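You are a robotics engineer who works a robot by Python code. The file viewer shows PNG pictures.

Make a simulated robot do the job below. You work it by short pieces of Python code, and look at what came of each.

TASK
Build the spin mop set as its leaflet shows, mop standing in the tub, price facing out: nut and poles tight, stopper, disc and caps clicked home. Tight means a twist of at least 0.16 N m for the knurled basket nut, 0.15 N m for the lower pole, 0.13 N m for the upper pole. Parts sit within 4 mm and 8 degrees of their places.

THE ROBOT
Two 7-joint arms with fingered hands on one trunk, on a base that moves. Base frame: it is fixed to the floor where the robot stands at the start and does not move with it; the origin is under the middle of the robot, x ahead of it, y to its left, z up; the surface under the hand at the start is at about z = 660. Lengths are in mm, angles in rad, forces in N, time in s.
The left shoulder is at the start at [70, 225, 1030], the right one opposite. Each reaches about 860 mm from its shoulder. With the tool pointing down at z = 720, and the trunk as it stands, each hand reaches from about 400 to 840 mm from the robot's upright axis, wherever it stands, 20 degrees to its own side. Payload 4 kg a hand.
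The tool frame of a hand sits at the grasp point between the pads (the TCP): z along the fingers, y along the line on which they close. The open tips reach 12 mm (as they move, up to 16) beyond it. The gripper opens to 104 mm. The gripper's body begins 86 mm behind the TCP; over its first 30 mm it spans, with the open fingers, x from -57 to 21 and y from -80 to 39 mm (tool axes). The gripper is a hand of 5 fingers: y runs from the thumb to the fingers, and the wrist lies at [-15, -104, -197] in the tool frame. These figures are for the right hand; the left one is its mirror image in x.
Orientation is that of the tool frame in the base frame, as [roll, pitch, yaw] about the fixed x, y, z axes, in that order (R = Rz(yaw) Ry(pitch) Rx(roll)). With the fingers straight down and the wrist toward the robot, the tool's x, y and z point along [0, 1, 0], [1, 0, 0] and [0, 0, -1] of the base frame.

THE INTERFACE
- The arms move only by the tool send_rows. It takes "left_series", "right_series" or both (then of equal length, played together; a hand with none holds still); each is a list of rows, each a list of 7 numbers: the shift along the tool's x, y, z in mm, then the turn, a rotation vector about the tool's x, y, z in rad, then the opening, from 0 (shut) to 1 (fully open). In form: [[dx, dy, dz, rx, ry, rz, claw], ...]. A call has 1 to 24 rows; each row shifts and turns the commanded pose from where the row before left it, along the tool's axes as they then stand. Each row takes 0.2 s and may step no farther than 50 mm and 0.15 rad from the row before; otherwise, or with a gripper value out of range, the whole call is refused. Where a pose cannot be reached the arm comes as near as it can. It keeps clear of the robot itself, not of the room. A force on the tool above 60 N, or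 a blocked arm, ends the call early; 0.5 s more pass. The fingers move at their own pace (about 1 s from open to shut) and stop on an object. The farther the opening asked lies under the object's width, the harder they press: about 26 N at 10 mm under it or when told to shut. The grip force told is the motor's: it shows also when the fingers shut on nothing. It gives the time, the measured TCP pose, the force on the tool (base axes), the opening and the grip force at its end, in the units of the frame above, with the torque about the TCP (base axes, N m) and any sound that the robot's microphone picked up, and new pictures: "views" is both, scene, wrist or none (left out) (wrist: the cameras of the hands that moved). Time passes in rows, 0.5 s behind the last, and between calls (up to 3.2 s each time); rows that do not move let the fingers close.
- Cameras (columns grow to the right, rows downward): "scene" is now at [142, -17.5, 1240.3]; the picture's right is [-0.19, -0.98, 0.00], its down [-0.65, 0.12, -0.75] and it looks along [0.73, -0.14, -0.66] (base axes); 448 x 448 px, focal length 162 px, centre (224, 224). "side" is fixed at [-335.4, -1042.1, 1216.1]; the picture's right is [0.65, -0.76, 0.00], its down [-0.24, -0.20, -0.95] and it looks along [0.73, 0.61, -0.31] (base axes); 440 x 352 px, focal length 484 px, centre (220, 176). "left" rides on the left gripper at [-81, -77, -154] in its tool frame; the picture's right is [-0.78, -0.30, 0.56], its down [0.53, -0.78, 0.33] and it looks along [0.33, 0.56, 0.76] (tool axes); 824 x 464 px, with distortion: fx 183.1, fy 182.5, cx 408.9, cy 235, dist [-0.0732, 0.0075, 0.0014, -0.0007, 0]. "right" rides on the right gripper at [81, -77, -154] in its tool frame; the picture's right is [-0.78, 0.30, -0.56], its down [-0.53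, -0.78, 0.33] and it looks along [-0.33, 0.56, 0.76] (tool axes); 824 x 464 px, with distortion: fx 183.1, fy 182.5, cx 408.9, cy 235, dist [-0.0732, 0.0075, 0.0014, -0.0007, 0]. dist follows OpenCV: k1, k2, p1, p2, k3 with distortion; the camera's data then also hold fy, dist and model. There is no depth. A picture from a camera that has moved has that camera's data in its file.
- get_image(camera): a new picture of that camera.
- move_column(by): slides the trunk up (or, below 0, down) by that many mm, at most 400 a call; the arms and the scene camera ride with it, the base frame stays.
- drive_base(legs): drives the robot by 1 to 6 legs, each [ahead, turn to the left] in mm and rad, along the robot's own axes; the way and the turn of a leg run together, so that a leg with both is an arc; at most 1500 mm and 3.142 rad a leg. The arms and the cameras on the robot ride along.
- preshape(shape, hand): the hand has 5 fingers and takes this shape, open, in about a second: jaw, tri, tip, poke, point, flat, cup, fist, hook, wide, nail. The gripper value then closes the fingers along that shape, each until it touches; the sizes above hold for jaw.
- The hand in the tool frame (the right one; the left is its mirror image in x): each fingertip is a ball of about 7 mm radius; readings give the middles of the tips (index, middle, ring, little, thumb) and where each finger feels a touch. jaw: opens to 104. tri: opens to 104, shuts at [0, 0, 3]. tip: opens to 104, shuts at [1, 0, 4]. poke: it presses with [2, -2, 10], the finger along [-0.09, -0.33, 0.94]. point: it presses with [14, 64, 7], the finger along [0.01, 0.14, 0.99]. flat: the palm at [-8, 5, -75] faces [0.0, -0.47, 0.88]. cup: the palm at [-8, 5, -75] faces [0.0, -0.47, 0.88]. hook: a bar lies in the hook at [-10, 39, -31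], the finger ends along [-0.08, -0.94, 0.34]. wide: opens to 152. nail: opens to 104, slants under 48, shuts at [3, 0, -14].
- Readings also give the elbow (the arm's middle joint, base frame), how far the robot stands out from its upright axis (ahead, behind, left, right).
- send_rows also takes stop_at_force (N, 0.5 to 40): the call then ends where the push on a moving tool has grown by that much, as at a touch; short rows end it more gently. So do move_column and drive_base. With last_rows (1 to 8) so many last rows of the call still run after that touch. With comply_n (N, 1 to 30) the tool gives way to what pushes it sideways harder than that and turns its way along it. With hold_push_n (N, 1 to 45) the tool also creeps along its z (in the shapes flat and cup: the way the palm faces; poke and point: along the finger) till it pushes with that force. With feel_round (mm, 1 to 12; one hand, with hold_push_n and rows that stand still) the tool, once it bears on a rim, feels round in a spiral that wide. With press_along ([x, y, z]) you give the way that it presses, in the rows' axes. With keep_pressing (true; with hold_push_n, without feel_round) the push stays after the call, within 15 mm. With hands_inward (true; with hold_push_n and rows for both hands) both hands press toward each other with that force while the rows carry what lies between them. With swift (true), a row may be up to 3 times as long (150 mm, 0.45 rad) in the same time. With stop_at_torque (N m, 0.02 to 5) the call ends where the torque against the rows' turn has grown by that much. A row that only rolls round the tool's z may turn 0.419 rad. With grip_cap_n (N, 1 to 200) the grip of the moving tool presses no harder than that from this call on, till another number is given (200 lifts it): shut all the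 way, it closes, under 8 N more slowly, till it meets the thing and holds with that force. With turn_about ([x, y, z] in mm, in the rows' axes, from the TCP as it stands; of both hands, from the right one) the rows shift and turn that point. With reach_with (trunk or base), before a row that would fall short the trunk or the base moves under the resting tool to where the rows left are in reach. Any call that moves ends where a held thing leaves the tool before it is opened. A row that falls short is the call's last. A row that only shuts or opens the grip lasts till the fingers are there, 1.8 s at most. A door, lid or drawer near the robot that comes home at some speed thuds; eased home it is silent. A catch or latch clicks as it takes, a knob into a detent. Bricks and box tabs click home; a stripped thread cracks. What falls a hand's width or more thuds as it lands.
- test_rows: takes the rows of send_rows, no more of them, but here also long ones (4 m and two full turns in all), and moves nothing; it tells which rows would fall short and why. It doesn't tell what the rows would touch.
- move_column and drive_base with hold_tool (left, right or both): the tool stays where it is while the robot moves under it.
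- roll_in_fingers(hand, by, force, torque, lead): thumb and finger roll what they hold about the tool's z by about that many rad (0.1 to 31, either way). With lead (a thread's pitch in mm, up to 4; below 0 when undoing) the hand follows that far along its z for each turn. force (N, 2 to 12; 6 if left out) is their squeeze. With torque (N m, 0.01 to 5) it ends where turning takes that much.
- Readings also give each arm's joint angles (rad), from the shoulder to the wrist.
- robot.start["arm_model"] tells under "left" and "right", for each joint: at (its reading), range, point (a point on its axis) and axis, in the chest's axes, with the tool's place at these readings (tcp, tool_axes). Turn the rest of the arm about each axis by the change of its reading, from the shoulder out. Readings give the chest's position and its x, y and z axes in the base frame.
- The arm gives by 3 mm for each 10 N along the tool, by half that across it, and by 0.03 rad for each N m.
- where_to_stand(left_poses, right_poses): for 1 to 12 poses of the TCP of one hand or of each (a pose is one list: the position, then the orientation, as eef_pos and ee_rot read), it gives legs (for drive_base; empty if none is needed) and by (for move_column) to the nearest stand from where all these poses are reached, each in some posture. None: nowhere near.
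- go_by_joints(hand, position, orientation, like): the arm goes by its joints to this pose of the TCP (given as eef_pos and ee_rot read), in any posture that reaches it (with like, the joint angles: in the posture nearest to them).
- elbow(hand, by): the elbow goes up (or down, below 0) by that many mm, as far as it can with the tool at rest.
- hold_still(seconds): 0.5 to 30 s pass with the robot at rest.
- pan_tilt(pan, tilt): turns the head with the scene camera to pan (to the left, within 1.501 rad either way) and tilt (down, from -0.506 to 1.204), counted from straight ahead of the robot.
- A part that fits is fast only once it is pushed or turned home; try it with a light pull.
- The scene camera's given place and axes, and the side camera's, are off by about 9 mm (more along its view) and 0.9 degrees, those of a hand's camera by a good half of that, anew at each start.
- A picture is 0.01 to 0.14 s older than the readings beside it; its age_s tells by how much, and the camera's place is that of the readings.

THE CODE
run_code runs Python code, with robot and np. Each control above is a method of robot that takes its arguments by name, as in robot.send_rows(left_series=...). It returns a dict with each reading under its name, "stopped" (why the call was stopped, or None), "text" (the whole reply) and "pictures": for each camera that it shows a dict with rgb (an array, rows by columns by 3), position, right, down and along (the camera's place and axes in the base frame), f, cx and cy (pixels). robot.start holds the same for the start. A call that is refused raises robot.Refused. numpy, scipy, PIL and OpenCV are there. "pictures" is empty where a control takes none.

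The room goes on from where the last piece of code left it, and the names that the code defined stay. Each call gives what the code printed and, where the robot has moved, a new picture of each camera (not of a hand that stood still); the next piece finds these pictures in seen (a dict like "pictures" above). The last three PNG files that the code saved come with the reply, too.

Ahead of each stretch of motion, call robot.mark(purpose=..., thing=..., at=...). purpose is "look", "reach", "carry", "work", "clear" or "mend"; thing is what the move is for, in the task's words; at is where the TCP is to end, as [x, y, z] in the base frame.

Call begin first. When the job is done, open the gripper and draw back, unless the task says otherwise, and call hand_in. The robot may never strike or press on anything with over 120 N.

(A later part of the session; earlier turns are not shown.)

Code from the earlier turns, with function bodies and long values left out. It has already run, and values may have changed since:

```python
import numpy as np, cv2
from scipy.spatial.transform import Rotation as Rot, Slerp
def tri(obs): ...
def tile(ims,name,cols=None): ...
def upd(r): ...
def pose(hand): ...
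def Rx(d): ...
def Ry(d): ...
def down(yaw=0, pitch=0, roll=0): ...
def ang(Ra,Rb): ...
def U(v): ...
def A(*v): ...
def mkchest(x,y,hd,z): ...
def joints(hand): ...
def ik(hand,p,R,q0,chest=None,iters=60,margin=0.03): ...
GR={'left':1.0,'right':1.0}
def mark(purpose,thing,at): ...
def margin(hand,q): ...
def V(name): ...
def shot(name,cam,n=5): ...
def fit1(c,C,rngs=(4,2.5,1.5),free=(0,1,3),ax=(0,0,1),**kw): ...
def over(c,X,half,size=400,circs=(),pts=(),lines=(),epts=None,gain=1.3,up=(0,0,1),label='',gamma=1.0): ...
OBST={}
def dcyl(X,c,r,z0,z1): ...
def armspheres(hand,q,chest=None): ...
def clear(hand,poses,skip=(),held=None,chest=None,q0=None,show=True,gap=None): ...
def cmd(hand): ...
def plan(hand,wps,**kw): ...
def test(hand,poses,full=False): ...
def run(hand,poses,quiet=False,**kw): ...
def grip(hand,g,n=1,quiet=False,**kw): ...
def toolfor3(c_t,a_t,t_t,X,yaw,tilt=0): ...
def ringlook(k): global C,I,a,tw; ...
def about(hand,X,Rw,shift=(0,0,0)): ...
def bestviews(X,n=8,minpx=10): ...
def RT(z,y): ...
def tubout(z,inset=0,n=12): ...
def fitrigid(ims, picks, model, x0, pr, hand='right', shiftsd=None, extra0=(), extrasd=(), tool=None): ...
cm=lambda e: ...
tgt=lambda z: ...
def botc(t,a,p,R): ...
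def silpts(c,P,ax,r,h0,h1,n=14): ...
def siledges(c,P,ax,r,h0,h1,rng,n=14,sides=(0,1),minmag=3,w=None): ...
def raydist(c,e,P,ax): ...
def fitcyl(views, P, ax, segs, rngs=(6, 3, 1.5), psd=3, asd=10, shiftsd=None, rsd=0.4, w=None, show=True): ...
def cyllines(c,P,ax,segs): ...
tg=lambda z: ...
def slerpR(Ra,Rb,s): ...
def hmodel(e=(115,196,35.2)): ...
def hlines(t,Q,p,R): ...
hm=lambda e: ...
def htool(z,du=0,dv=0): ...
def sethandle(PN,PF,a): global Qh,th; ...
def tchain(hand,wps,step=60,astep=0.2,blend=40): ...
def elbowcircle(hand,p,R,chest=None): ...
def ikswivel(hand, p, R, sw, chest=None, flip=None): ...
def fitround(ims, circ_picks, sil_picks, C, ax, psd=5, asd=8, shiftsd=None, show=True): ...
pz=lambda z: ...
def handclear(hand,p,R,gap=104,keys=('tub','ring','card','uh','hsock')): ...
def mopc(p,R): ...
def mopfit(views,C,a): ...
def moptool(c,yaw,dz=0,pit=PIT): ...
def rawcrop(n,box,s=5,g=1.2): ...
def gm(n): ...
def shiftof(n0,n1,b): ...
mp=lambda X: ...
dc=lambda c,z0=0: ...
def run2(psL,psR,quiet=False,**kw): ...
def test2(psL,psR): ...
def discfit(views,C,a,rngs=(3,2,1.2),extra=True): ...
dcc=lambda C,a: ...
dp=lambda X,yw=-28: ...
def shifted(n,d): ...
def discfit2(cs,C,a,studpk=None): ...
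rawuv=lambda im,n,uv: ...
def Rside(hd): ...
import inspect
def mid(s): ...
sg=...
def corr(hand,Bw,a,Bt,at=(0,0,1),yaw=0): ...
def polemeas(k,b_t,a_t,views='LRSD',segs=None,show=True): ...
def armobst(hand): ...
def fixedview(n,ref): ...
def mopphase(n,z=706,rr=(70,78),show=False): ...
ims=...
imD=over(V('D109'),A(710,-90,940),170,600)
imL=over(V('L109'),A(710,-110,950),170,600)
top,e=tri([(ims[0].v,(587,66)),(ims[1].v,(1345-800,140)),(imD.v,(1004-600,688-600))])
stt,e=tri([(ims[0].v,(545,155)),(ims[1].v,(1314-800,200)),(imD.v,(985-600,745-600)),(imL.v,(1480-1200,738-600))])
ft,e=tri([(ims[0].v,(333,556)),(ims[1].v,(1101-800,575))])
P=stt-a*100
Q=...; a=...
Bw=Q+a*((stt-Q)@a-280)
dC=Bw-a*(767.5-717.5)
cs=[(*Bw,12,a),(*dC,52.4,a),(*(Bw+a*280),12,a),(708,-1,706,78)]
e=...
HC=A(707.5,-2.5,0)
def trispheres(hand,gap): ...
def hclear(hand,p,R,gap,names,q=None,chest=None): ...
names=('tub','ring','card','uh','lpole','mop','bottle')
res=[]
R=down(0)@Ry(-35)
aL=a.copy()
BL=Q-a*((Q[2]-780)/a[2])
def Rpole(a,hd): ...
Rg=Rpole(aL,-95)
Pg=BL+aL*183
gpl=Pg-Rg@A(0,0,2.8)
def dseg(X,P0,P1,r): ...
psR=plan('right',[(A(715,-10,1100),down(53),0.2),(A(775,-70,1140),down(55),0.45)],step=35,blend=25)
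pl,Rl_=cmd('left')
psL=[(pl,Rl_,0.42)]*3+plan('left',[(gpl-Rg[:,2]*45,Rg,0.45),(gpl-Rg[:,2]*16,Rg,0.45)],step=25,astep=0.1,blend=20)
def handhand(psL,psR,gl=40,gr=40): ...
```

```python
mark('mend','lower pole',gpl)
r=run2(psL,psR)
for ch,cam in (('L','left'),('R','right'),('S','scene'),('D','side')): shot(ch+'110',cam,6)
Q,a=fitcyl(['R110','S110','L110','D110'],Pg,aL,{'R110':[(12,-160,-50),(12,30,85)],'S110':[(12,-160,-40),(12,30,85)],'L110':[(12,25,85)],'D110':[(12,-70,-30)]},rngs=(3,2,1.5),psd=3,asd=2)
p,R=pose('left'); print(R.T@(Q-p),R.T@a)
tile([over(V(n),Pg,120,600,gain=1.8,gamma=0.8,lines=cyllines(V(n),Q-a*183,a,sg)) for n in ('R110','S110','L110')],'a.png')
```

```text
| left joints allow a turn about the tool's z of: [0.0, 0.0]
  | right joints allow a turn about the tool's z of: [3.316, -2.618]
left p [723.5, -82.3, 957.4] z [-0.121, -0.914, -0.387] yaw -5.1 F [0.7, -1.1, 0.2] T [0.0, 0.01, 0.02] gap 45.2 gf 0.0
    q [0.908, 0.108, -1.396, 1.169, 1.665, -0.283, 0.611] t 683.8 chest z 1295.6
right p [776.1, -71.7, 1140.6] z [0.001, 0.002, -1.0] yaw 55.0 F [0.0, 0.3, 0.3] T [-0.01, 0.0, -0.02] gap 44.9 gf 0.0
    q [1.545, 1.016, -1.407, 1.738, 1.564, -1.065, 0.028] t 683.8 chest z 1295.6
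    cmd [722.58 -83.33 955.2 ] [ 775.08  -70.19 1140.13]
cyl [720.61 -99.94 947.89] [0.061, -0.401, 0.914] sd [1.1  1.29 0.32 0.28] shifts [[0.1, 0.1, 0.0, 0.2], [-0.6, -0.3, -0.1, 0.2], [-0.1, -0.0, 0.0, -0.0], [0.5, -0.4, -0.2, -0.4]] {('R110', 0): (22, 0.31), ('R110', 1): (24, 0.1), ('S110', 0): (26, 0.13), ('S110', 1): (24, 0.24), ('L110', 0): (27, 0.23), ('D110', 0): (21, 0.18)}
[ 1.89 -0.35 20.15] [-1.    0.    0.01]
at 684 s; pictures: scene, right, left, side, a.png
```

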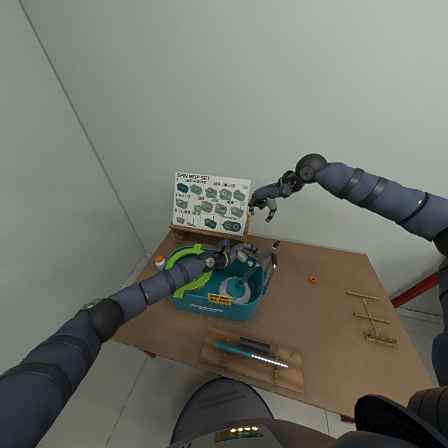

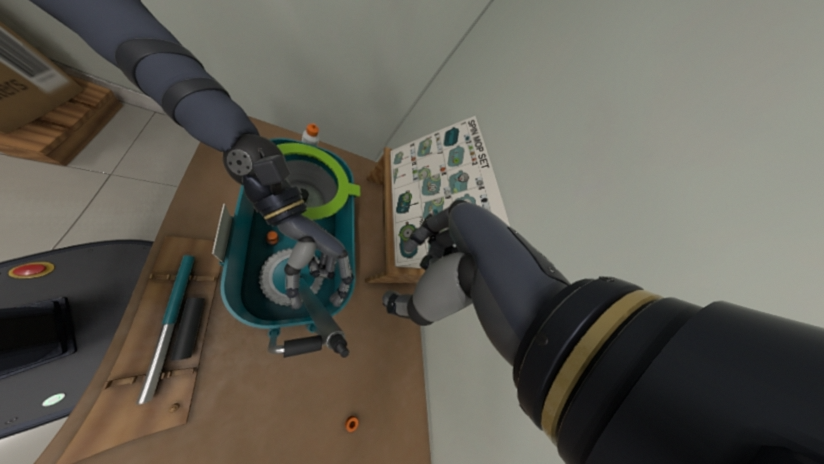

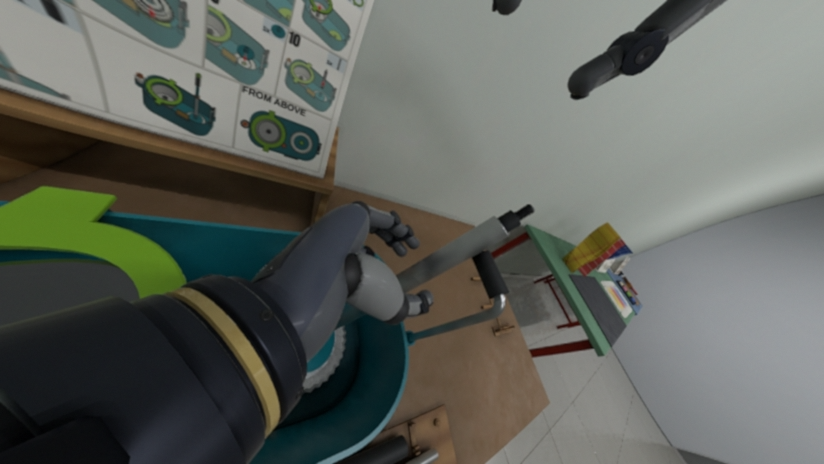

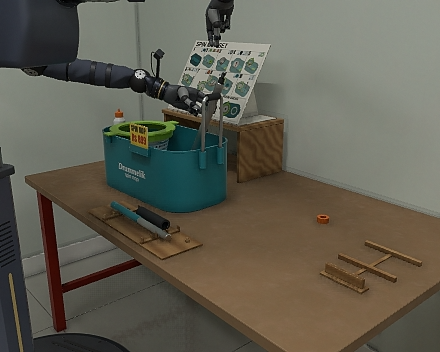

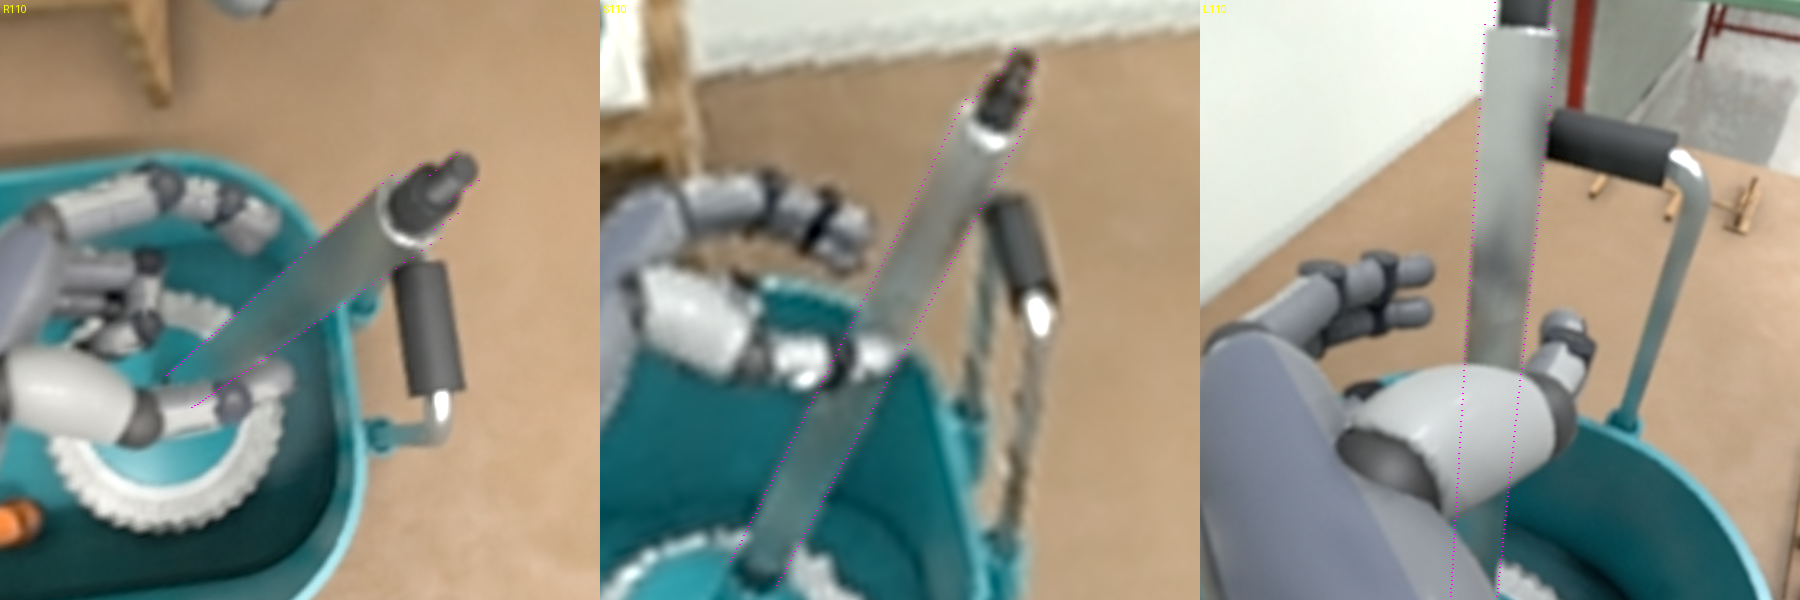

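```python
pc,Rc=cmd('left'); tp=pc+Rc@A(0,-0.4,18.3)
mark('mend','lower pole',tp)
r=run('left',[(pc+Rc@A(0,-0.2,10),Rc,0.42),(tp,Rc,0.38),(tp,Rc,0)])
r=grip('left',0,1); print(r['left_fingertips'])
for ch,cam in (('L','left'),('R','right'),('S','scene'),('D','side')): shot(ch+'111',cam,6)
Q,a=fitcyl(['R111','S111','L111','D111'],Pg,aL,{'R111':[(12,-160,-50),(12,30,85)],'S111':[(12,-160,-40),(12,30,85)],'L111':[(12,25,85)],'D111':[(12,-70,-30)]},rngs=(3,2,1.5),psd=3,asd=2)
p,R=pose('left'); print(R.T@(Q-p),R.T@a)
for n in ('R111','S111'):
    print(fit1(V(n),[707.5,-8.5,734,52.4],ax=a,free=(0,1))[0], fit1(V(n),[707,-3,696,80],free=(0,1),rngs=(4,3,2.5))[0])
tile([over(V(n),Pg+a*60,80,600,gain=1.8,gamma=0.8,lines=cyllines(V(n),Q-a*183,a,sg),circs=[(*(Q+a*97),12,a)]) for n in ('R111','S111','L111')],'a.png')
```

```text
| left joints allow a turn about the tool's z of: [0.0, 0.0]
left p [719.4, -100.3, 947.3] z [-0.119, -0.914, -0.387] yaw -5.1 F [0.1, -0.7, 0.3] T [-0.05, -0.03, -0.02] gap 16.6 gf 25.9
    q [0.892, 0.068, -1.405, 1.134, 1.649, -0.265, 0.611] t 686.3 chest z 1295.7 touch [[-7.4, 10.2, 2.7], [9.8, 10.2, 1.5], None, None, [-0.5, -12.4, 1.3]]
    cmd [ 719.86 -100.08  947.92]
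  | left joints allow a turn about the tool's z of: [0.0, 0.0]
left p [719.4, -100.3, 947.3] z [-0.119, -0.914, -0.387] yaw -5.1 F [0.6, -0.1, -0.1] T [-0.01, -0.01, -0.02] gap 16.3 gf 25.8
    q [0.892, 0.068, -1.403, 1.134, 1.649, -0.265, 0.609] t 686.7 chest z 1295.6 mean force [0.57, -0.18, 0.38] touch [[-7.9, 10.0, 2.1], [9.5, 10.6, 1.6], None, None, [-0.1, -12.1, 1.3]]
    cmd [ 719.76 -100.12  947.79]
[[-7.8, 14.2, 3.5], [11.0, 14.2, 2.8], [24.8, -6.8, -63.1], [36.6, -8.5, -68.4], [0.4, -16.7, 2.0]]
cyl [719.14 -98.25 948.72] [0.047, -0.382, 0.923] sd [1.12 1.29 0.31 0.28] shifts [[0.5, 0.2, 0.1, -0.1], [-0.4, 0.3, 0.1, 0.4], [-0.5, -0.2, -0.0, -0.1], [-0.4, 0.6, 0.3, -0.1]] {('R111', 0): (19, 0.58), ('R111', 1): (22, 0.17), ('S111', 0): (28, 0.08), ('S111', 1): (24, 0.23), ('L111', 0): (28, 0.19), ('D111', 0): (22, 0.12)}
[-0.47 -0.58 -2.39] [-1.   -0.01 -0.01]
[707.39  -8.18 734.    52.4 ] [706.57  -3.12 696.    80.  ]
[705.69  -6.73 734.    52.4 ] [706.96  -2.7  696.    80.  ]
at 687 s; pictures: scene, left, side, a.png
```

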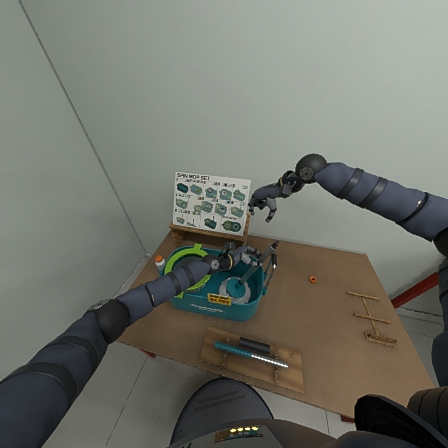

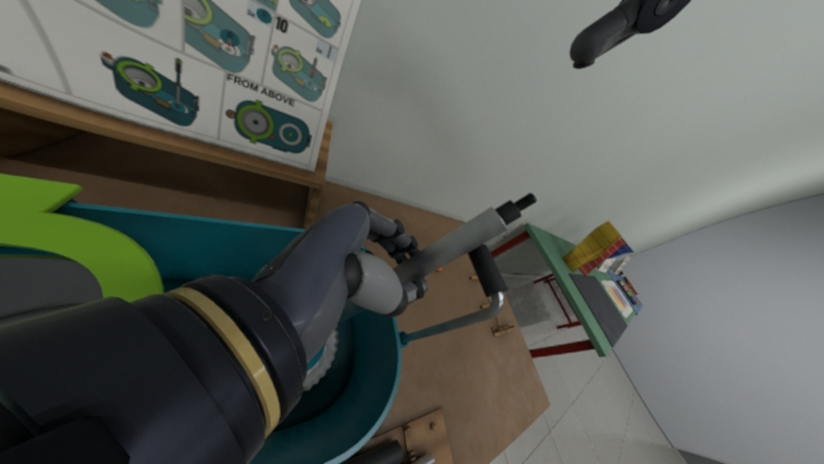

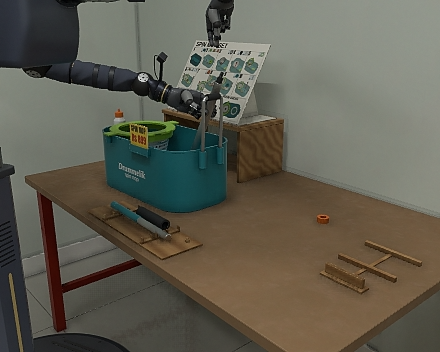

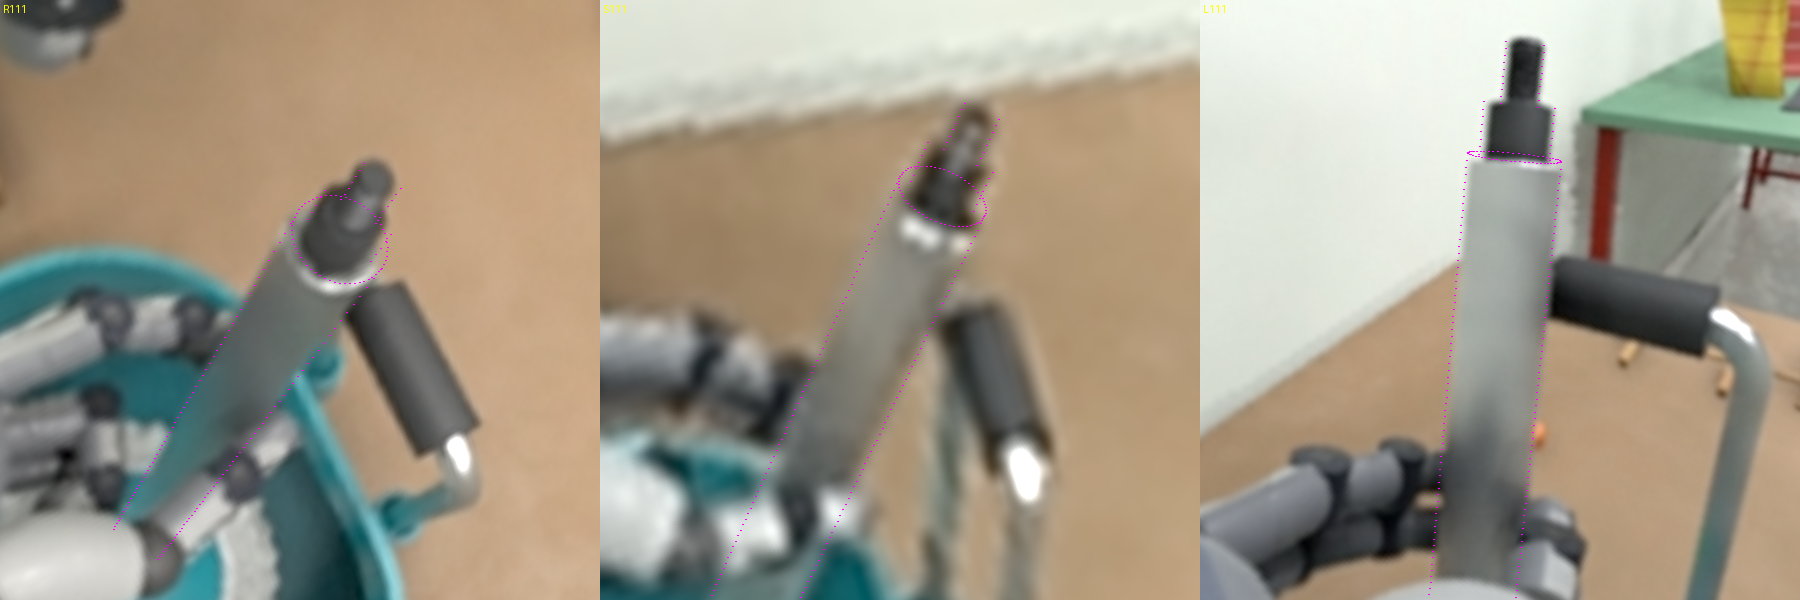

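```python
p,R=pose('left'); pc,Rc=cmd('left')
dC=Q-a*234.5; d_t=R.T@(dC-p); a_t=R.T@a
th0=np.arccos(a[2]); w=U(np.cross(a,[0,0,1])); tgt=A(707.3,-2.9,725.5)
ps=[]
for s in (0.05,0.15,0.29,0.44,0.59,0.74,0.87,0.96,1.0):
    D=Rot.from_rotvec(w*th0*s).as_matrix(); c=dC+(tgt-dC)*s
    c[2]=dC[2]-52.4*np.sin(th0)+52.4*np.sin(th0*(1-s))+(tgt[2]-dC[2]+52.4*np.sin(th0))*min(1,s**0.6)
    ps.append((pc+(c+D@(p-dC)-p),D@Rc,0))
OBST.pop('lpole'); clear('left',ps,gap=24); print(test('left',ps))
heldP=np.array([[x,0,0,12] for x in np.linspace(-125,0,8)])
H=trispheres('right',45); pr,Rr=pose('right'); H[:,:3]=H[:,:3]@Rr.T+pr
print([round(float((np.linalg.norm((heldP[:,:3]@R_.T+p_)[:,None]-H[None,:,:3],axis=2)-12-H[:,3]).min())) for p_,R_,_ in ps])
mark('mend','teal disc and lower pole',ps[-1][0])
r=run('left',ps); print(r['left_fingertips'])
def discmeas(k,views='LRSD'):
    names=[]
    for ch,cam in (('L','left'),('R','right'),('S','scene'),('D','side')): shot(ch+str(k),cam,6)
    p,R=pose('left'); ax=R@a_t; P=p+R@d_t+ax*234.5
    S={'L':[(12,35,90)],'R':[(12,-160,-50),(12,25,85)],'S':[(12,-160,-30),(12,25,85)],'D':[(12,-95,-30),(12,35,85)]}
    Q,a=fitcyl([ch+str(k) for ch in views],P,ax,{ch+str(k):S[ch] for ch in views},rngs=(4,2,1.5),psd=2,asd=3)
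    dC=Q-a*234.5; print('disc',dC)
    for n in ('R%d'%k,'S%d'%k):
        print(n,fit1(V(n),[*dC,52.5],ax=a,free=(0,1))[0], fit1(V(n),[707,-3,696,80],free=(0,1),rngs=(4,3,2.5))[0])
    tile([over(V(n),dC+a*15,90,600,gain=1.9,gamma=0.8,lines=cyllines(V(n),Q-a*184,a,sg),circs=[(*dC,52.5,a)]) for n in ('R%d'%k,'S%d'%k)]+[over(V('L%d'%k),Q+a*96,40,600,gain=1.6,circs=[(*(Q+a*96),12,a)])],'a.png')
    return Q,a
Q,a=discmeas(112)
```

```text
n 9 ikerr 0.1 margin 0.48 qend [ 0.53  0.1  -0.78  1.06  2.17 -0.7  -0.23] | hand-uh 20@0#0, hand-ring 50@8#51, hand-card 54@7#53, arm-ring 58@8#14
every row is in reach
[71, 62, 52, 49, 54, 66, 72, 77, 79]
  | left joints allow a turn about the tool's z of: [0.698, -1.92]
left p [708.3, -6.5, 960.9] z [-0.105, -0.994, -0.014] yaw -6.0 F [0.5, -0.1, -1.3] T [0.02, -0.02, -0.03] gap 16.3 gf 26.5
    q [0.518, 0.086, -0.763, 1.058, 2.145, -0.705, -0.222] t 689.0 chest z 1295.6 touch [[-7.8, 10.1, 2.9], [9.9, 10.1, 2.3], None, None, [-0.1, -12.1, 1.0]]
    cmd [707.98  -5.24 960.04]
[[-7.8, 14.2, 3.5], [11.0, 14.2, 2.8], [24.6, -5.1, -65.0], [36.7, -5.7, -70.9], [0.4, -16.7, 2.0]]
cyl [706.7   -4.68 961.42] [0.011, -0.011, 1.0] sd [0.54 0.9  0.08 0.19] shifts [[-0.2, -0.1, 0.0, -0.3], [0.1, -0.0, -0.0, -0.1], [-0.2, 1.6, 0.0, 0.0], [-0.1, -0.1, -0.0, 0.2]] {('L112', 0): (27, 0.09), ('R112', 0): (25, 0.15), ('R112', 1): (22, 0.14), ('S112', 0): (25, 0.23), ('S112', 1): (24, 0.33), ('D112', 0): (26, 0.1), ('D112', 1): (24, 0.28)}
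disc [704.06  -1.99 726.95]
R112 [704.9   -1.04 726.95  52.5 ] [706.34  -2.31 696.    80.  ]
S112 [703.97  -1.08 726.95  52.5 ] [706.28  -2.41 696.    80.  ]
at 689 s; pictures: scene, left, side, a.png
```

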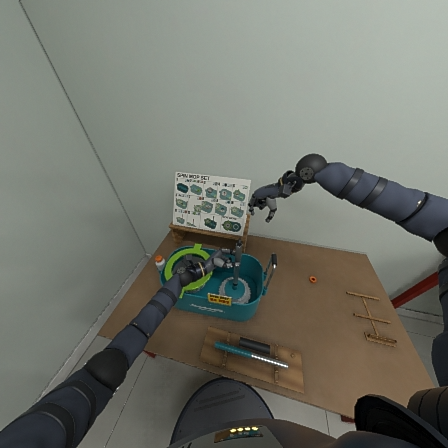

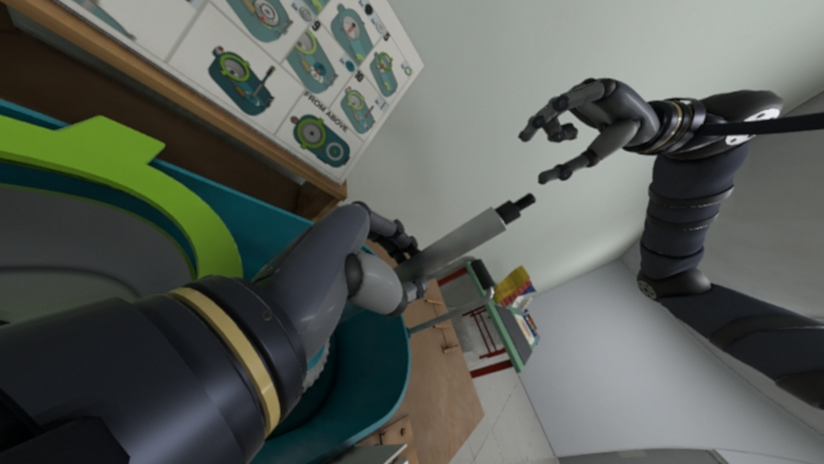

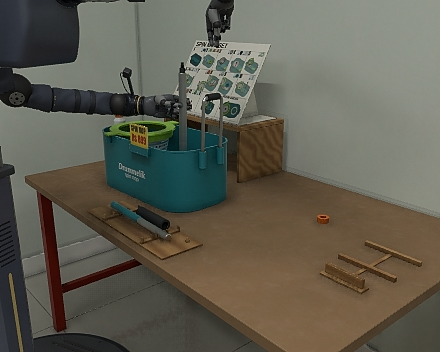

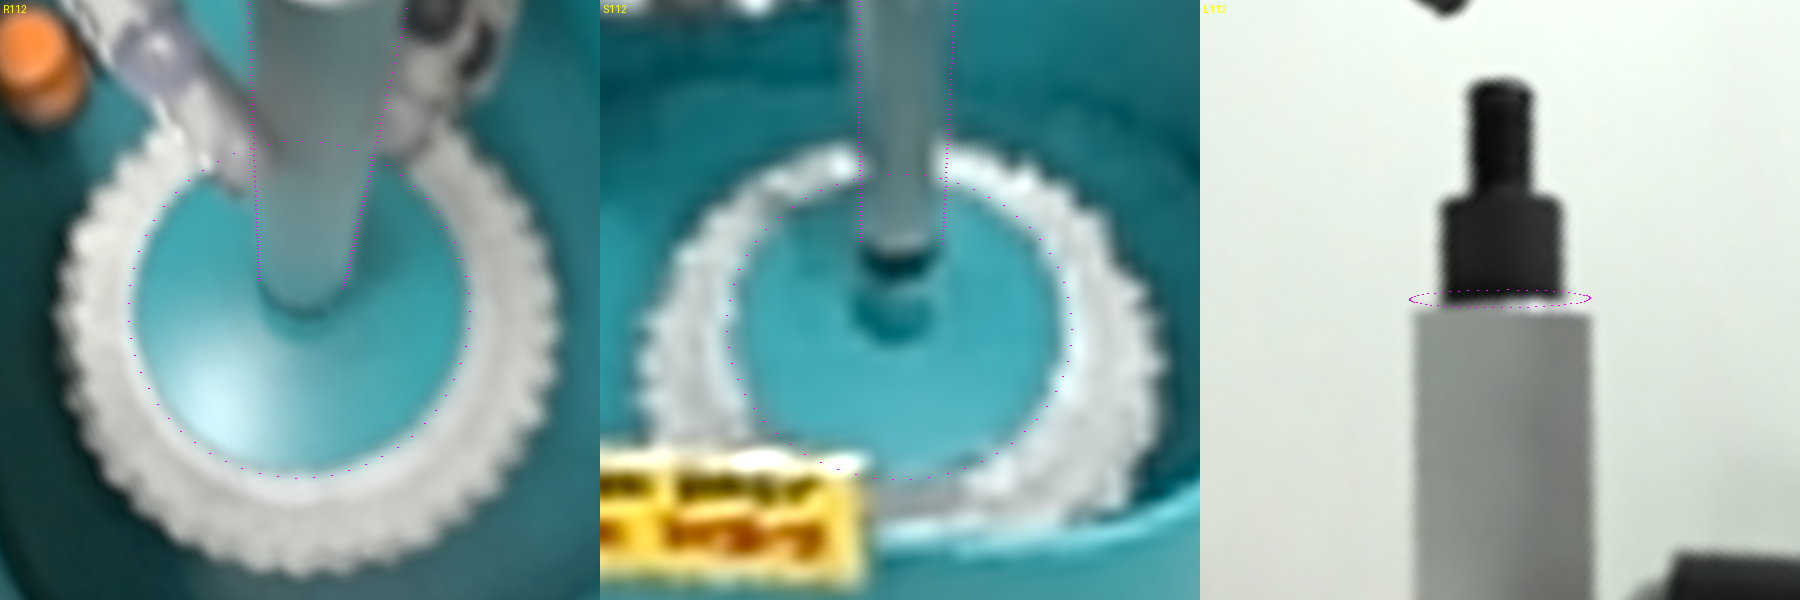

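```python
p0,R0=pose('left'); dC=A(704.6,-1.1,726.0); d_t=R0.T@(dC-p0); a_t=R0.T@a
pn,Rn=corr('left',dC,a,A(707.1,-1.9,724.5))
ps=[(pn,Rn,0)]+[(pn-A(0,0,1.5*i),Rn,0) for i in range(1,9)]
mark('mend','teal disc and lower pole',ps[-1][0])
r=run('left',ps,stop_at_force=3.0); print(pose('left')[0]-p0)
Q,a=discmeas(113)
```

```text
| left joints allow a turn about the tool's z of: [0.524, -1.92]
  | stopped in row 7 (left hand): the force on the tool changed by as much as was asked; the commanded pose now lies on the row's line, as far along as the tool got
left p [708.8, -2.5, 954.1] z [-0.104, -0.995, -0.007] yaw -6.0 F [-0.2, 0.2, 1.2] T [0.0, -0.05, -0.01] gap 16.3 gf 26.7
    q [0.513, 0.066, -0.737, 1.012, 2.161, -0.738, -0.272] t 690.9 chest z 1295.6 touch [[-8.1, 10.3, 2.1], [9.6, 10.9, 1.9], None, None, [-0.5, -11.7, 0.1]]
    cmd [708.27  -2.97 954.1 ]
[ 0.5  4.  -6.8]
cyl [707.46  -1.89 953.63] [0.007, 0.002, 1.0] sd [0.55 0.92 0.09 0.18] shifts [[-0.2, -0.1, 0.0, -0.3], [0.2, -0.2, -0.0, 0.1], [-0.2, 0.7, -0.0, -0.0], [-0.1, -0.0, 0.0, 0.2]] {('L113', 0): (27, 0.09), ('R113', 0): (27, 0.16), ('R113', 1): (19, 0.3), ('S113', 0): (22, 0.28), ('S113', 1): (25, 0.3), ('D113', 0): (27, 0.11), ('D113', 1): (25, 0.2)}
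disc [705.86  -2.43 719.14]
R113 [706.89  -1.36 719.14  52.5 ] [706.19  -2.52 696.    80.  ]
S113 [706.53  -1.71 719.14  52.5 ] [705.96  -2.62 696.    80.  ]
at 691 s; pictures: scene, left, side, a.png
```

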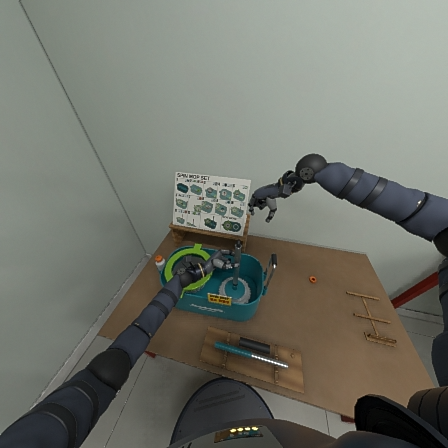

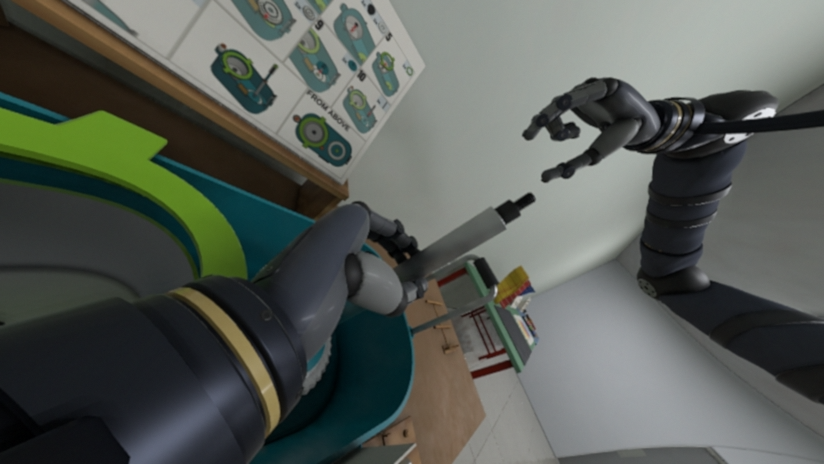

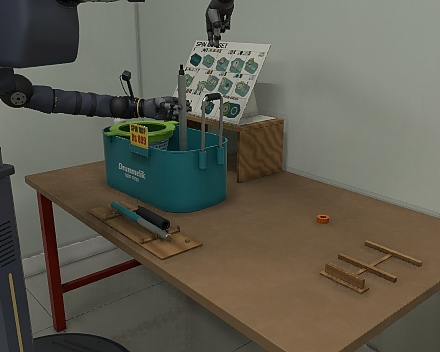

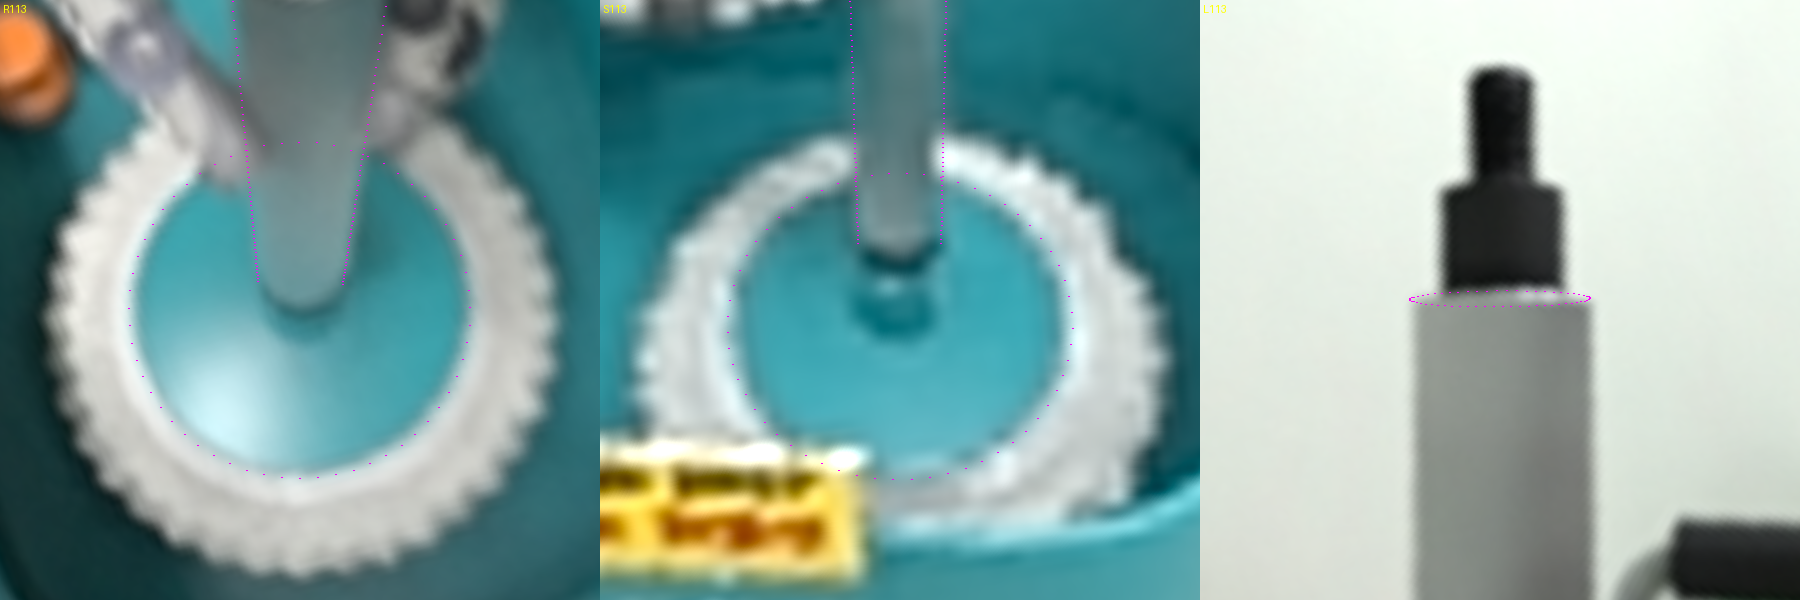

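```python
PT=Q+a*84.5; Rr=down(80); tp=PT-Rr@A(0,1.0,3.7); print(tp)
mark('mend','lower pole',tp)
r=upd(robot.preshape(shape='tri',hand='right')); GR['right']=1.0
ps=plan('right',[(tp+A(12,-12,72),down(74),0.5),(tp+A(0,0,45),Rr,0.4),(tp+A(0,0,16),Rr,0.36)],step=32,blend=18)
print(test('right',ps))
r=run('right',ps,quiet=True)
r=run('right',plan('right',[(tp,Rr,0.36)],n=2),stop_at_force=3)
print(r['right_fingertips'])
for ch,cam in (('L','left'),('R','right'),('S','scene'),('D','side')): shot(ch+'114',cam,6)
Q2,a2=fitcyl(['R114','L114','D114','S114'],PT,a,{'R114':[(12,-50,-10),(12,-250,-120)],'L114':[(12,-55,-15)],'D114':[(12,-55,-20),(12,-180,-120)],'S114':[(12,-250,-120)]},rngs=(3,2,1.5),psd=2,asd=1)
pr,Rr_=pose('right'); print('axis in right tool',Rr_.T@(Q2-pr))
tile([over(V(n),PT+A(0,0,15),55,600,gain=1.8,gamma=0.8,lines=cyllines(V(n),Q2-a2*268.5,a2,sg)) for n in ('L114','R114')],'a.png')
```

```text
[ 707.87   -2.68 1041.83]
every row is in reach
  | right joints allow a turn about the tool's z of: [2.967, -2.793]
right p [706.4, -4.1, 1042.7] z [0.005, -0.002, -1.0] yaw 79.9 F [-0.2, -0.4, -0.3] T [0.0, 0.01, -0.03] gap 37.7 gf 0.1
    q [1.34, 0.906, -1.447, 1.798, 1.6, -0.925, -0.312] t 694.7 chest z 1298.4
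    cmd [ 707.53   -3.02 1042.17]
[[9.7, 24.8, 4.0], [-8.8, 25.9, 3.0], [-25.2, -7.2, -55.2], [-36.1, -8.4, -61.7], [-0.2, -27.4, 3.7]]
cyl [ 706.38   -1.97 1038.14] [-0.001, 0.001, 1.0] sd [0.6  0.73 0.18 0.22] shifts [[-0.1, -0.0, -0.0, 0.2], [-0.1, -0.1, 0.0, -0.4], [-0.1, -0.0, 0.0, 0.1], [-0.3, 1.0, -0.0, 0.2]] {('R114', 0): (23, 0.38), ('R114', 1): (26, 0.12), ('L114', 0): (27, 0.14), ('D114', 0): (27, 0.1), ('D114', 1): (27, 0.1), ('S114', 0): (26, 0.28)}
axis in right tool [0.42 2.1  4.55]
at 695 s; pictures: scene, right, side, a.png
```

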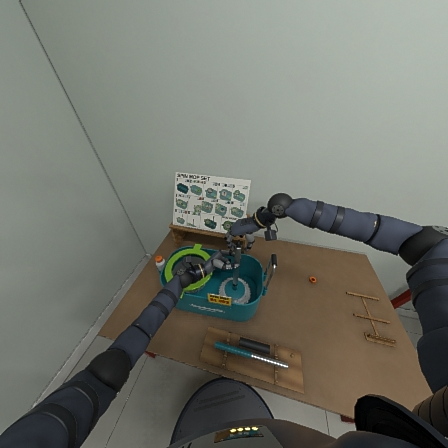

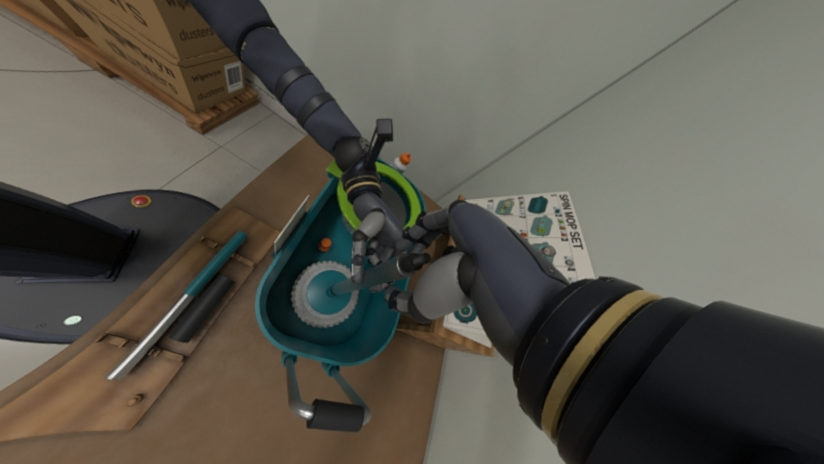

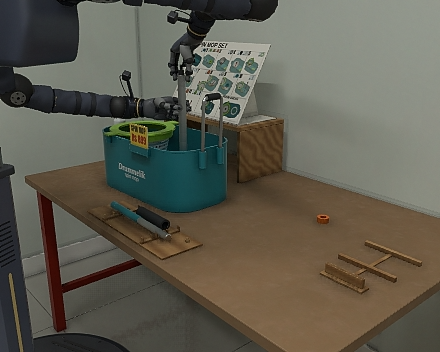

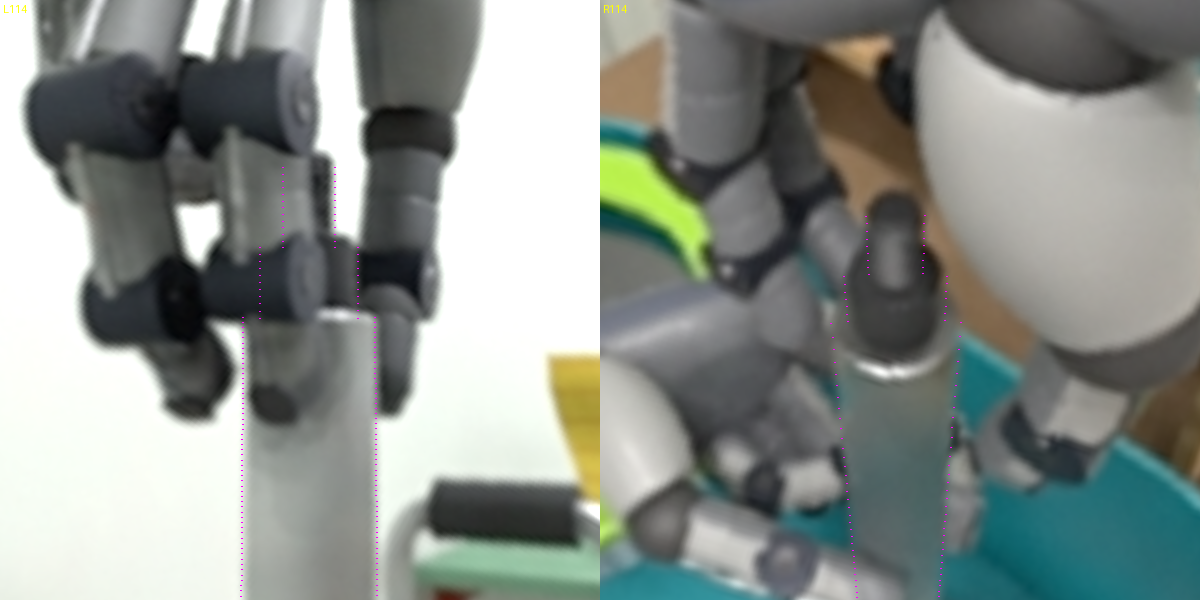

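```python
HC=A(706.6,-1.8,0)
OBST['lpole']=lambda X: dcyl(X,HC,12,765,1079)
OBST['mop']=lambda X: np.minimum(np.minimum(dcyl(X,HC,80,683,703),dcyl(X,HC,53,683,721)),dcyl(X,HC,30,683,731))
Hr=trispheres('right',26); pr,Rr=pose('right'); Hr[:,:3]=Hr[:,:3]@Rr.T+pr; Hr=np.r_[Hr,armspheres('right',joints('right'))]
OBST['rarm']=lambda X: (np.linalg.norm(X[:,None]-Hr[None,:,:3],axis=2)-Hr[None,:,3]).min(1)
def Rstem(yaw,th,pit=0): return down(yaw)@Rx(pit)@Ry(-th)
print(np.degrees(ang(Rstem(-6,90),cmd('left')[1])))
names=('tub','ring','card','uh','lpole','mop','rarm','stand')
for yaw in (-50,-60,-70,-80,-90):
    for th,pit in ((25,0),(25,5),(30,5)):
        R=Rstem(yaw,th,pit); p=HC+A(0,0,750)-R@A(0,0,3); q,e=ik('left',p,R,A(0.6,0.2,-1.6,1.0,0.5,-1,1.5))
        print(yaw,th,pit,hclear('left',p,R,44,names,q),round(e,1),q,round(margin('left',q),2))
```

```text
0.3487762230250265
-50 25 0 {'tub': 39, 'ring': -12, 'card': 44, 'uh': 91, 'lpole': 11, 'mop': 6, 'rarm': 91, 'stand': 130} 29.4 [ 0.85 -0.2  -1.28  0.36  1.81 -0.82 -0.92] 0.01
-50 25 5 {'tub': 34, 'ring': -4, 'card': 48, 'uh': 89, 'lpole': 10, 'mop': 4, 'rarm': 77, 'stand': 125} 34.6 [ 0.87 -0.21 -1.31  0.36  1.74 -0.84 -0.79] 0.01
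-50 30 5 {'tub': 30, 'ring': -11, 'card': 47, 'uh': 92, 'lpole': 10, 'mop': 3, 'rarm': 76, 'stand': 121} 45.7 [ 0.85 -0.2  -1.27  0.36  1.76 -0.89 -0.8 ] 0.01
-60 25 0 {'tub': 32, 'ring': -8, 'card': 49, 'uh': 85, 'lpole': 11, 'mop': 6, 'rarm': 90, 'stand': 123} 47.5 [ 0.86 -0.2  -1.3   0.36  1.82 -0.92 -1.03] 0.01
-60 25 5 {'tub': 29, 'ring': 1, 'card': 52, 'uh': 82, 'lpole': 10, 'mop': 4, 'rarm': 76, 'stand': 119} 51.2 [ 0.88 -0.22 -1.32  0.36  1.74 -0.94 -0.92] 0.01
-60 30 5 {'tub': 24, 'ring': -7, 'card': 51, 'uh': 85, 'lpole': 10, 'mop': 3, 'rarm': 75, 'stand': 114} 62.7 [ 0.87 -0.21 -1.29  0.36  1.76 -0.99 -0.91] 0.01
-70 25 0 {'tub': 28, 'ring': -4, 'card': 54, 'uh': 79, 'lpole': 11, 'mop': 6, 'rarm': 89, 'stand': 118} 64.0 [ 0.88 -0.21 -1.32  0.36  1.82 -1.02 -1.13] 0.01
-70 25 5 {'tub': 25, 'ring': 7, 'card': 56, 'uh': 76, 'lpole': 10, 'mop': 4, 'rarm': 75, 'stand': 114} 66.1 [ 0.89 -0.23 -1.34  0.36  1.74 -1.03 -1.03] 0.01
-70 30 5 {'tub': 20, 'ring': 1, 'card': 57, 'uh': 78, 'lpole': 10, 'mop': 3, 'rarm': 75, 'stand': 109} 78.1 [ 0.89 -0.22 -1.31  0.36  1.75 -1.08 -1.01] 0.01
-80 25 0 {'tub': 26, 'ring': 5, 'card': 59, 'uh': 74, 'lpole': 11, 'mop': 6, 'rarm': 89, 'stand': 115} 79.0 [ 0.9  -0.22 -1.34  0.36  1.81 -1.11 -1.23] 0.01
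-80 25 5 {'tub': 24, 'ring': 17, 'card': 63, 'uh': 72, 'lpole': 10, 'mop': 4, 'rarm': 75, 'stand': 112} 78.4 [ 0.91 -0.23 -1.36  0.36  1.73 -1.12 -1.14] 0.01
-80 30 5 {'tub': 18, 'ring': 14, 'card': 63, 'uh': 73, 'lpole': 10, 'mop': 3, 'rarm': 76, 'stand': 101} 91.1 [ 0.9  -0.23 -1.33  0.36  1.74 -1.17 -1.11] 0.01
-90 25 0 {'tub': 18, 'ring': 18, 'card': 66, 'uh': 71, 'lpole': 11, 'mop': 6, 'rarm': 83, 'stand': 99} 91.5 [ 0.92 -0.23 -1.36  0.36  1.78 -1.2  -1.32] 0.01
-90 25 5 {'tub': 17, 'ring': 30, 'card': 70, 'uh': 68, 'lpole': 10, 'mop': 4, 'rarm': 75, 'stand': 100} 91.2 [ 0.93 -0.23 -1.39  0.36  1.71 -1.2  -1.24] 0.01
-90 30 5 {'tub': 9, 'ring': 30, 'card': 73, 'uh': 69, 'lpole': 10, 'mop': 3, 'rarm': 76, 'stand': 83} 105.2 [ 0.96 -0.37 -1.33  0.06  1.74 -1.29 -1.36] -0.29
at 695 s; pictures: none, as the robot has not moved
```

```python
names=('tub','ring','card','uh','lpole','mop')
res=[]
for yaw in range(-120,121,10):
  for th in (22,26,32,40):
    for pit in (-20,-10,0,10,18):
        R=Rstem(yaw,th,pit); p=HC+A(0,0,751)-R@A(0,0,3); d=hclear('left',p,R,42,names)
        m=min(d[k] for k in ('tub','ring','card','uh'))
        if m>=10 and d['lpole']>=4 and d['mop']>=2:
            W=p+R@A(15,-104,-197); S=A(170,236,0); hz=np.linalg.norm((W-S)[:2]); zmax=W[2]+np.sqrt(max(625**2-hz**2,0))
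            res.append((yaw,th,pit,m,round(zmax),d))
for x in res: print(x)
for z in (1298,1220,1150,1100):
    ch=mkchest(162,-1,15,z); q=joints('right'); out=[]
    for yaw in (80,50,20):
        q,e=ik('right',A(706.6,-2,1042),down(yaw),q,ch); out.append((yaw,round(e,1),q.round(2).tolist()))
    print(z,out)
```

```text
(-120, 22, 0, 10, 931, {'tub': 10, 'ring': 62, 'card': 118, 'uh': 62, 'lpole': 8, 'mop': 8})
(-120, 22, 10, 18, 946, {'tub': 18, 'ring': 76, 'card': 114, 'uh': 51, 'lpole': 6, 'mop': 3})
(-120, 26, 10, 10, 940, {'tub': 10, 'ring': 78, 'card': 122, 'uh': 51, 'lpole': 7, 'mop': 2})
(-110, 22, 0, 12, 931, {'tub': 12, 'ring': 47, 'card': 110, 'uh': 66, 'lpole': 8, 'mop': 8})
(-110, 22, 10, 17, 946, {'tub': 17, 'ring': 68, 'card': 105, 'uh': 63, 'lpole': 6, 'mop': 3})
(-100, 22, 0, 16, 931, {'tub': 16, 'ring': 32, 'card': 96, 'uh': 69, 'lpole': 8, 'mop': 8})
(-100, 22, 10, 19, 946, {'tub': 19, 'ring': 56, 'card': 97, 'uh': 64, 'lpole': 6, 'mop': 3})
(-100, 26, 10, 11, 940, {'tub': 11, 'ring': 57, 'card': 109, 'uh': 64, 'lpole': 7, 'mop': 2})
(-90, 22, 0, 18, 931, {'tub': 24, 'ring': 18, 'card': 82, 'uh': 71, 'lpole': 8, 'mop': 8})
(-90, 22, 10, 23, 946, {'tub': 23, 'ring': 43, 'card': 89, 'uh': 65, 'lpole': 6, 'mop': 3})
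(-90, 26, 0, 16, 924, {'tub': 16, 'ring': 18, 'card': 94, 'uh': 71, 'lpole': 11, 'mop': 7})
(-90, 26, 10, 15, 940, {'tub': 15, 'ring': 42, 'card': 101, 'uh': 66, 'lpole': 7, 'mop': 2})
(-80, 22, 10, 26, 946, {'tub': 26, 'ring': 32, 'card': 81, 'uh': 69, 'lpole': 6, 'mop': 3})
(-80, 26, 10, 21, 940, {'tub': 21, 'ring': 29, 'card': 93, 'uh': 70, 'lpole': 7, 'mop': 2})
(-80, 32, 10, 13, 928, {'tub': 13, 'ring': 25, 'card': 110, 'uh': 71, 'lpole': 8, 'mop': 2})
(-70, 22, 10, 24, 1073, {'tub': 26, 'ring': 24, 'card': 74, 'uh': 73, 'lpole': 6, 'mop': 3})
(-70, 26, 10, 18, 1003, {'tub': 21, 'ring': 18, 'card': 86, 'uh': 75, 'lpole': 7, 'mop': 2})
(-70, 32, 10, 11, 928, {'tub': 16, 'ring': 11, 'card': 102, 'uh': 77, 'lpole': 8, 'mop': 2})
(-60, 22, 10, 16, 1144, {'tub': 28, 'ring': 16, 'card': 69, 'uh': 79, 'lpole': 6, 'mop': 3})
(-60, 26, 10, 10, 1111, {'tub': 24, 'ring': 10, 'card': 79, 'uh': 81, 'lpole': 7, 'mop': 2})
(-50, 22, 10, 10, 1196, {'tub': 32, 'ring': 10, 'card': 65, 'uh': 86, 'lpole': 6, 'mop': 3})
(0, 22, 10, 10, 1336, {'tub': 44, 'ring': 10, 'card': 22, 'uh': 79, 'lpole': 6, 'mop': 3})
(10, 22, 10, 12, 1347, {'tub': 35, 'ring': 12, 'card': 13, 'uh': 70, 'lpole': 6, 'mop': 3})
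(70, 22, 10, 11, 1309, {'tub': 11, 'ring': 50, 'card': 18, 'uh': 48, 'lpole': 6, 'mop': 3})
(80, 22, 0, 10, 1246, {'tub': 10, 'ring': 63, 'card': 31, 'uh': 16, 'lpole': 8, 'mop': 8})
(80, 22, 10, 13, 1284, {'tub': 13, 'ring': 55, 'card': 27, 'uh': 42, 'lpole': 6, 'mop': 3})
(90, 22, 10, 17, 1254, {'tub': 17, 'ring': 59, 'card': 32, 'uh': 22, 'lpole': 6, 'mop': 3})
1298 [(80, 0.0, [1.34, 0.9, -1.45, 1.8, 1.6, -0.92, -0.31]), (50, 0.1, [1.37, 0.92, -1.51, 1.99, 1.09, -0.96, 0.56]), (20, 0.0, [1.34, 0.82, -1.49, 2.07, 0.79, -1.32, 1.23])]
1220 [(80, 0.1, [1.47, 0.9, -1.38, 1.81, 1.7, -1.07, -0.26]), (50, 0.0, [1.54, 0.92, -1.47, 2.0, 1.27, -1.08, 0.53]), (20, 0.0, [1.57, 0.83, -1.5, 2.08, 1.0, -1.38, 1.21])]
1150 [(80, 0.0, [1.59, 0.88, -1.32, 1.78, 1.79, -1.2, -0.24]), (50, 0.0, [1.68, 0.9, -1.42, 1.96, 1.43, -1.18, 0.5]), (20, 0.0, [1.75, 0.81, -1.49, 2.04, 1.19, -1.44, 1.16])]
1100 [(80, 0.0, [1.68, 0.85, -1.29, 1.72, 1.84, -1.29, -0.22]), (50, 0.0, [1.78, 0.88, -1.39, 1.91, 1.53, -1.26, 0.47]), (20, 0.0, [1.87, 0.79, -1.48, 1.98, 1.31, -1.48, 1.12])]
at 695 s; pictures: none, as the robot has not moved
```

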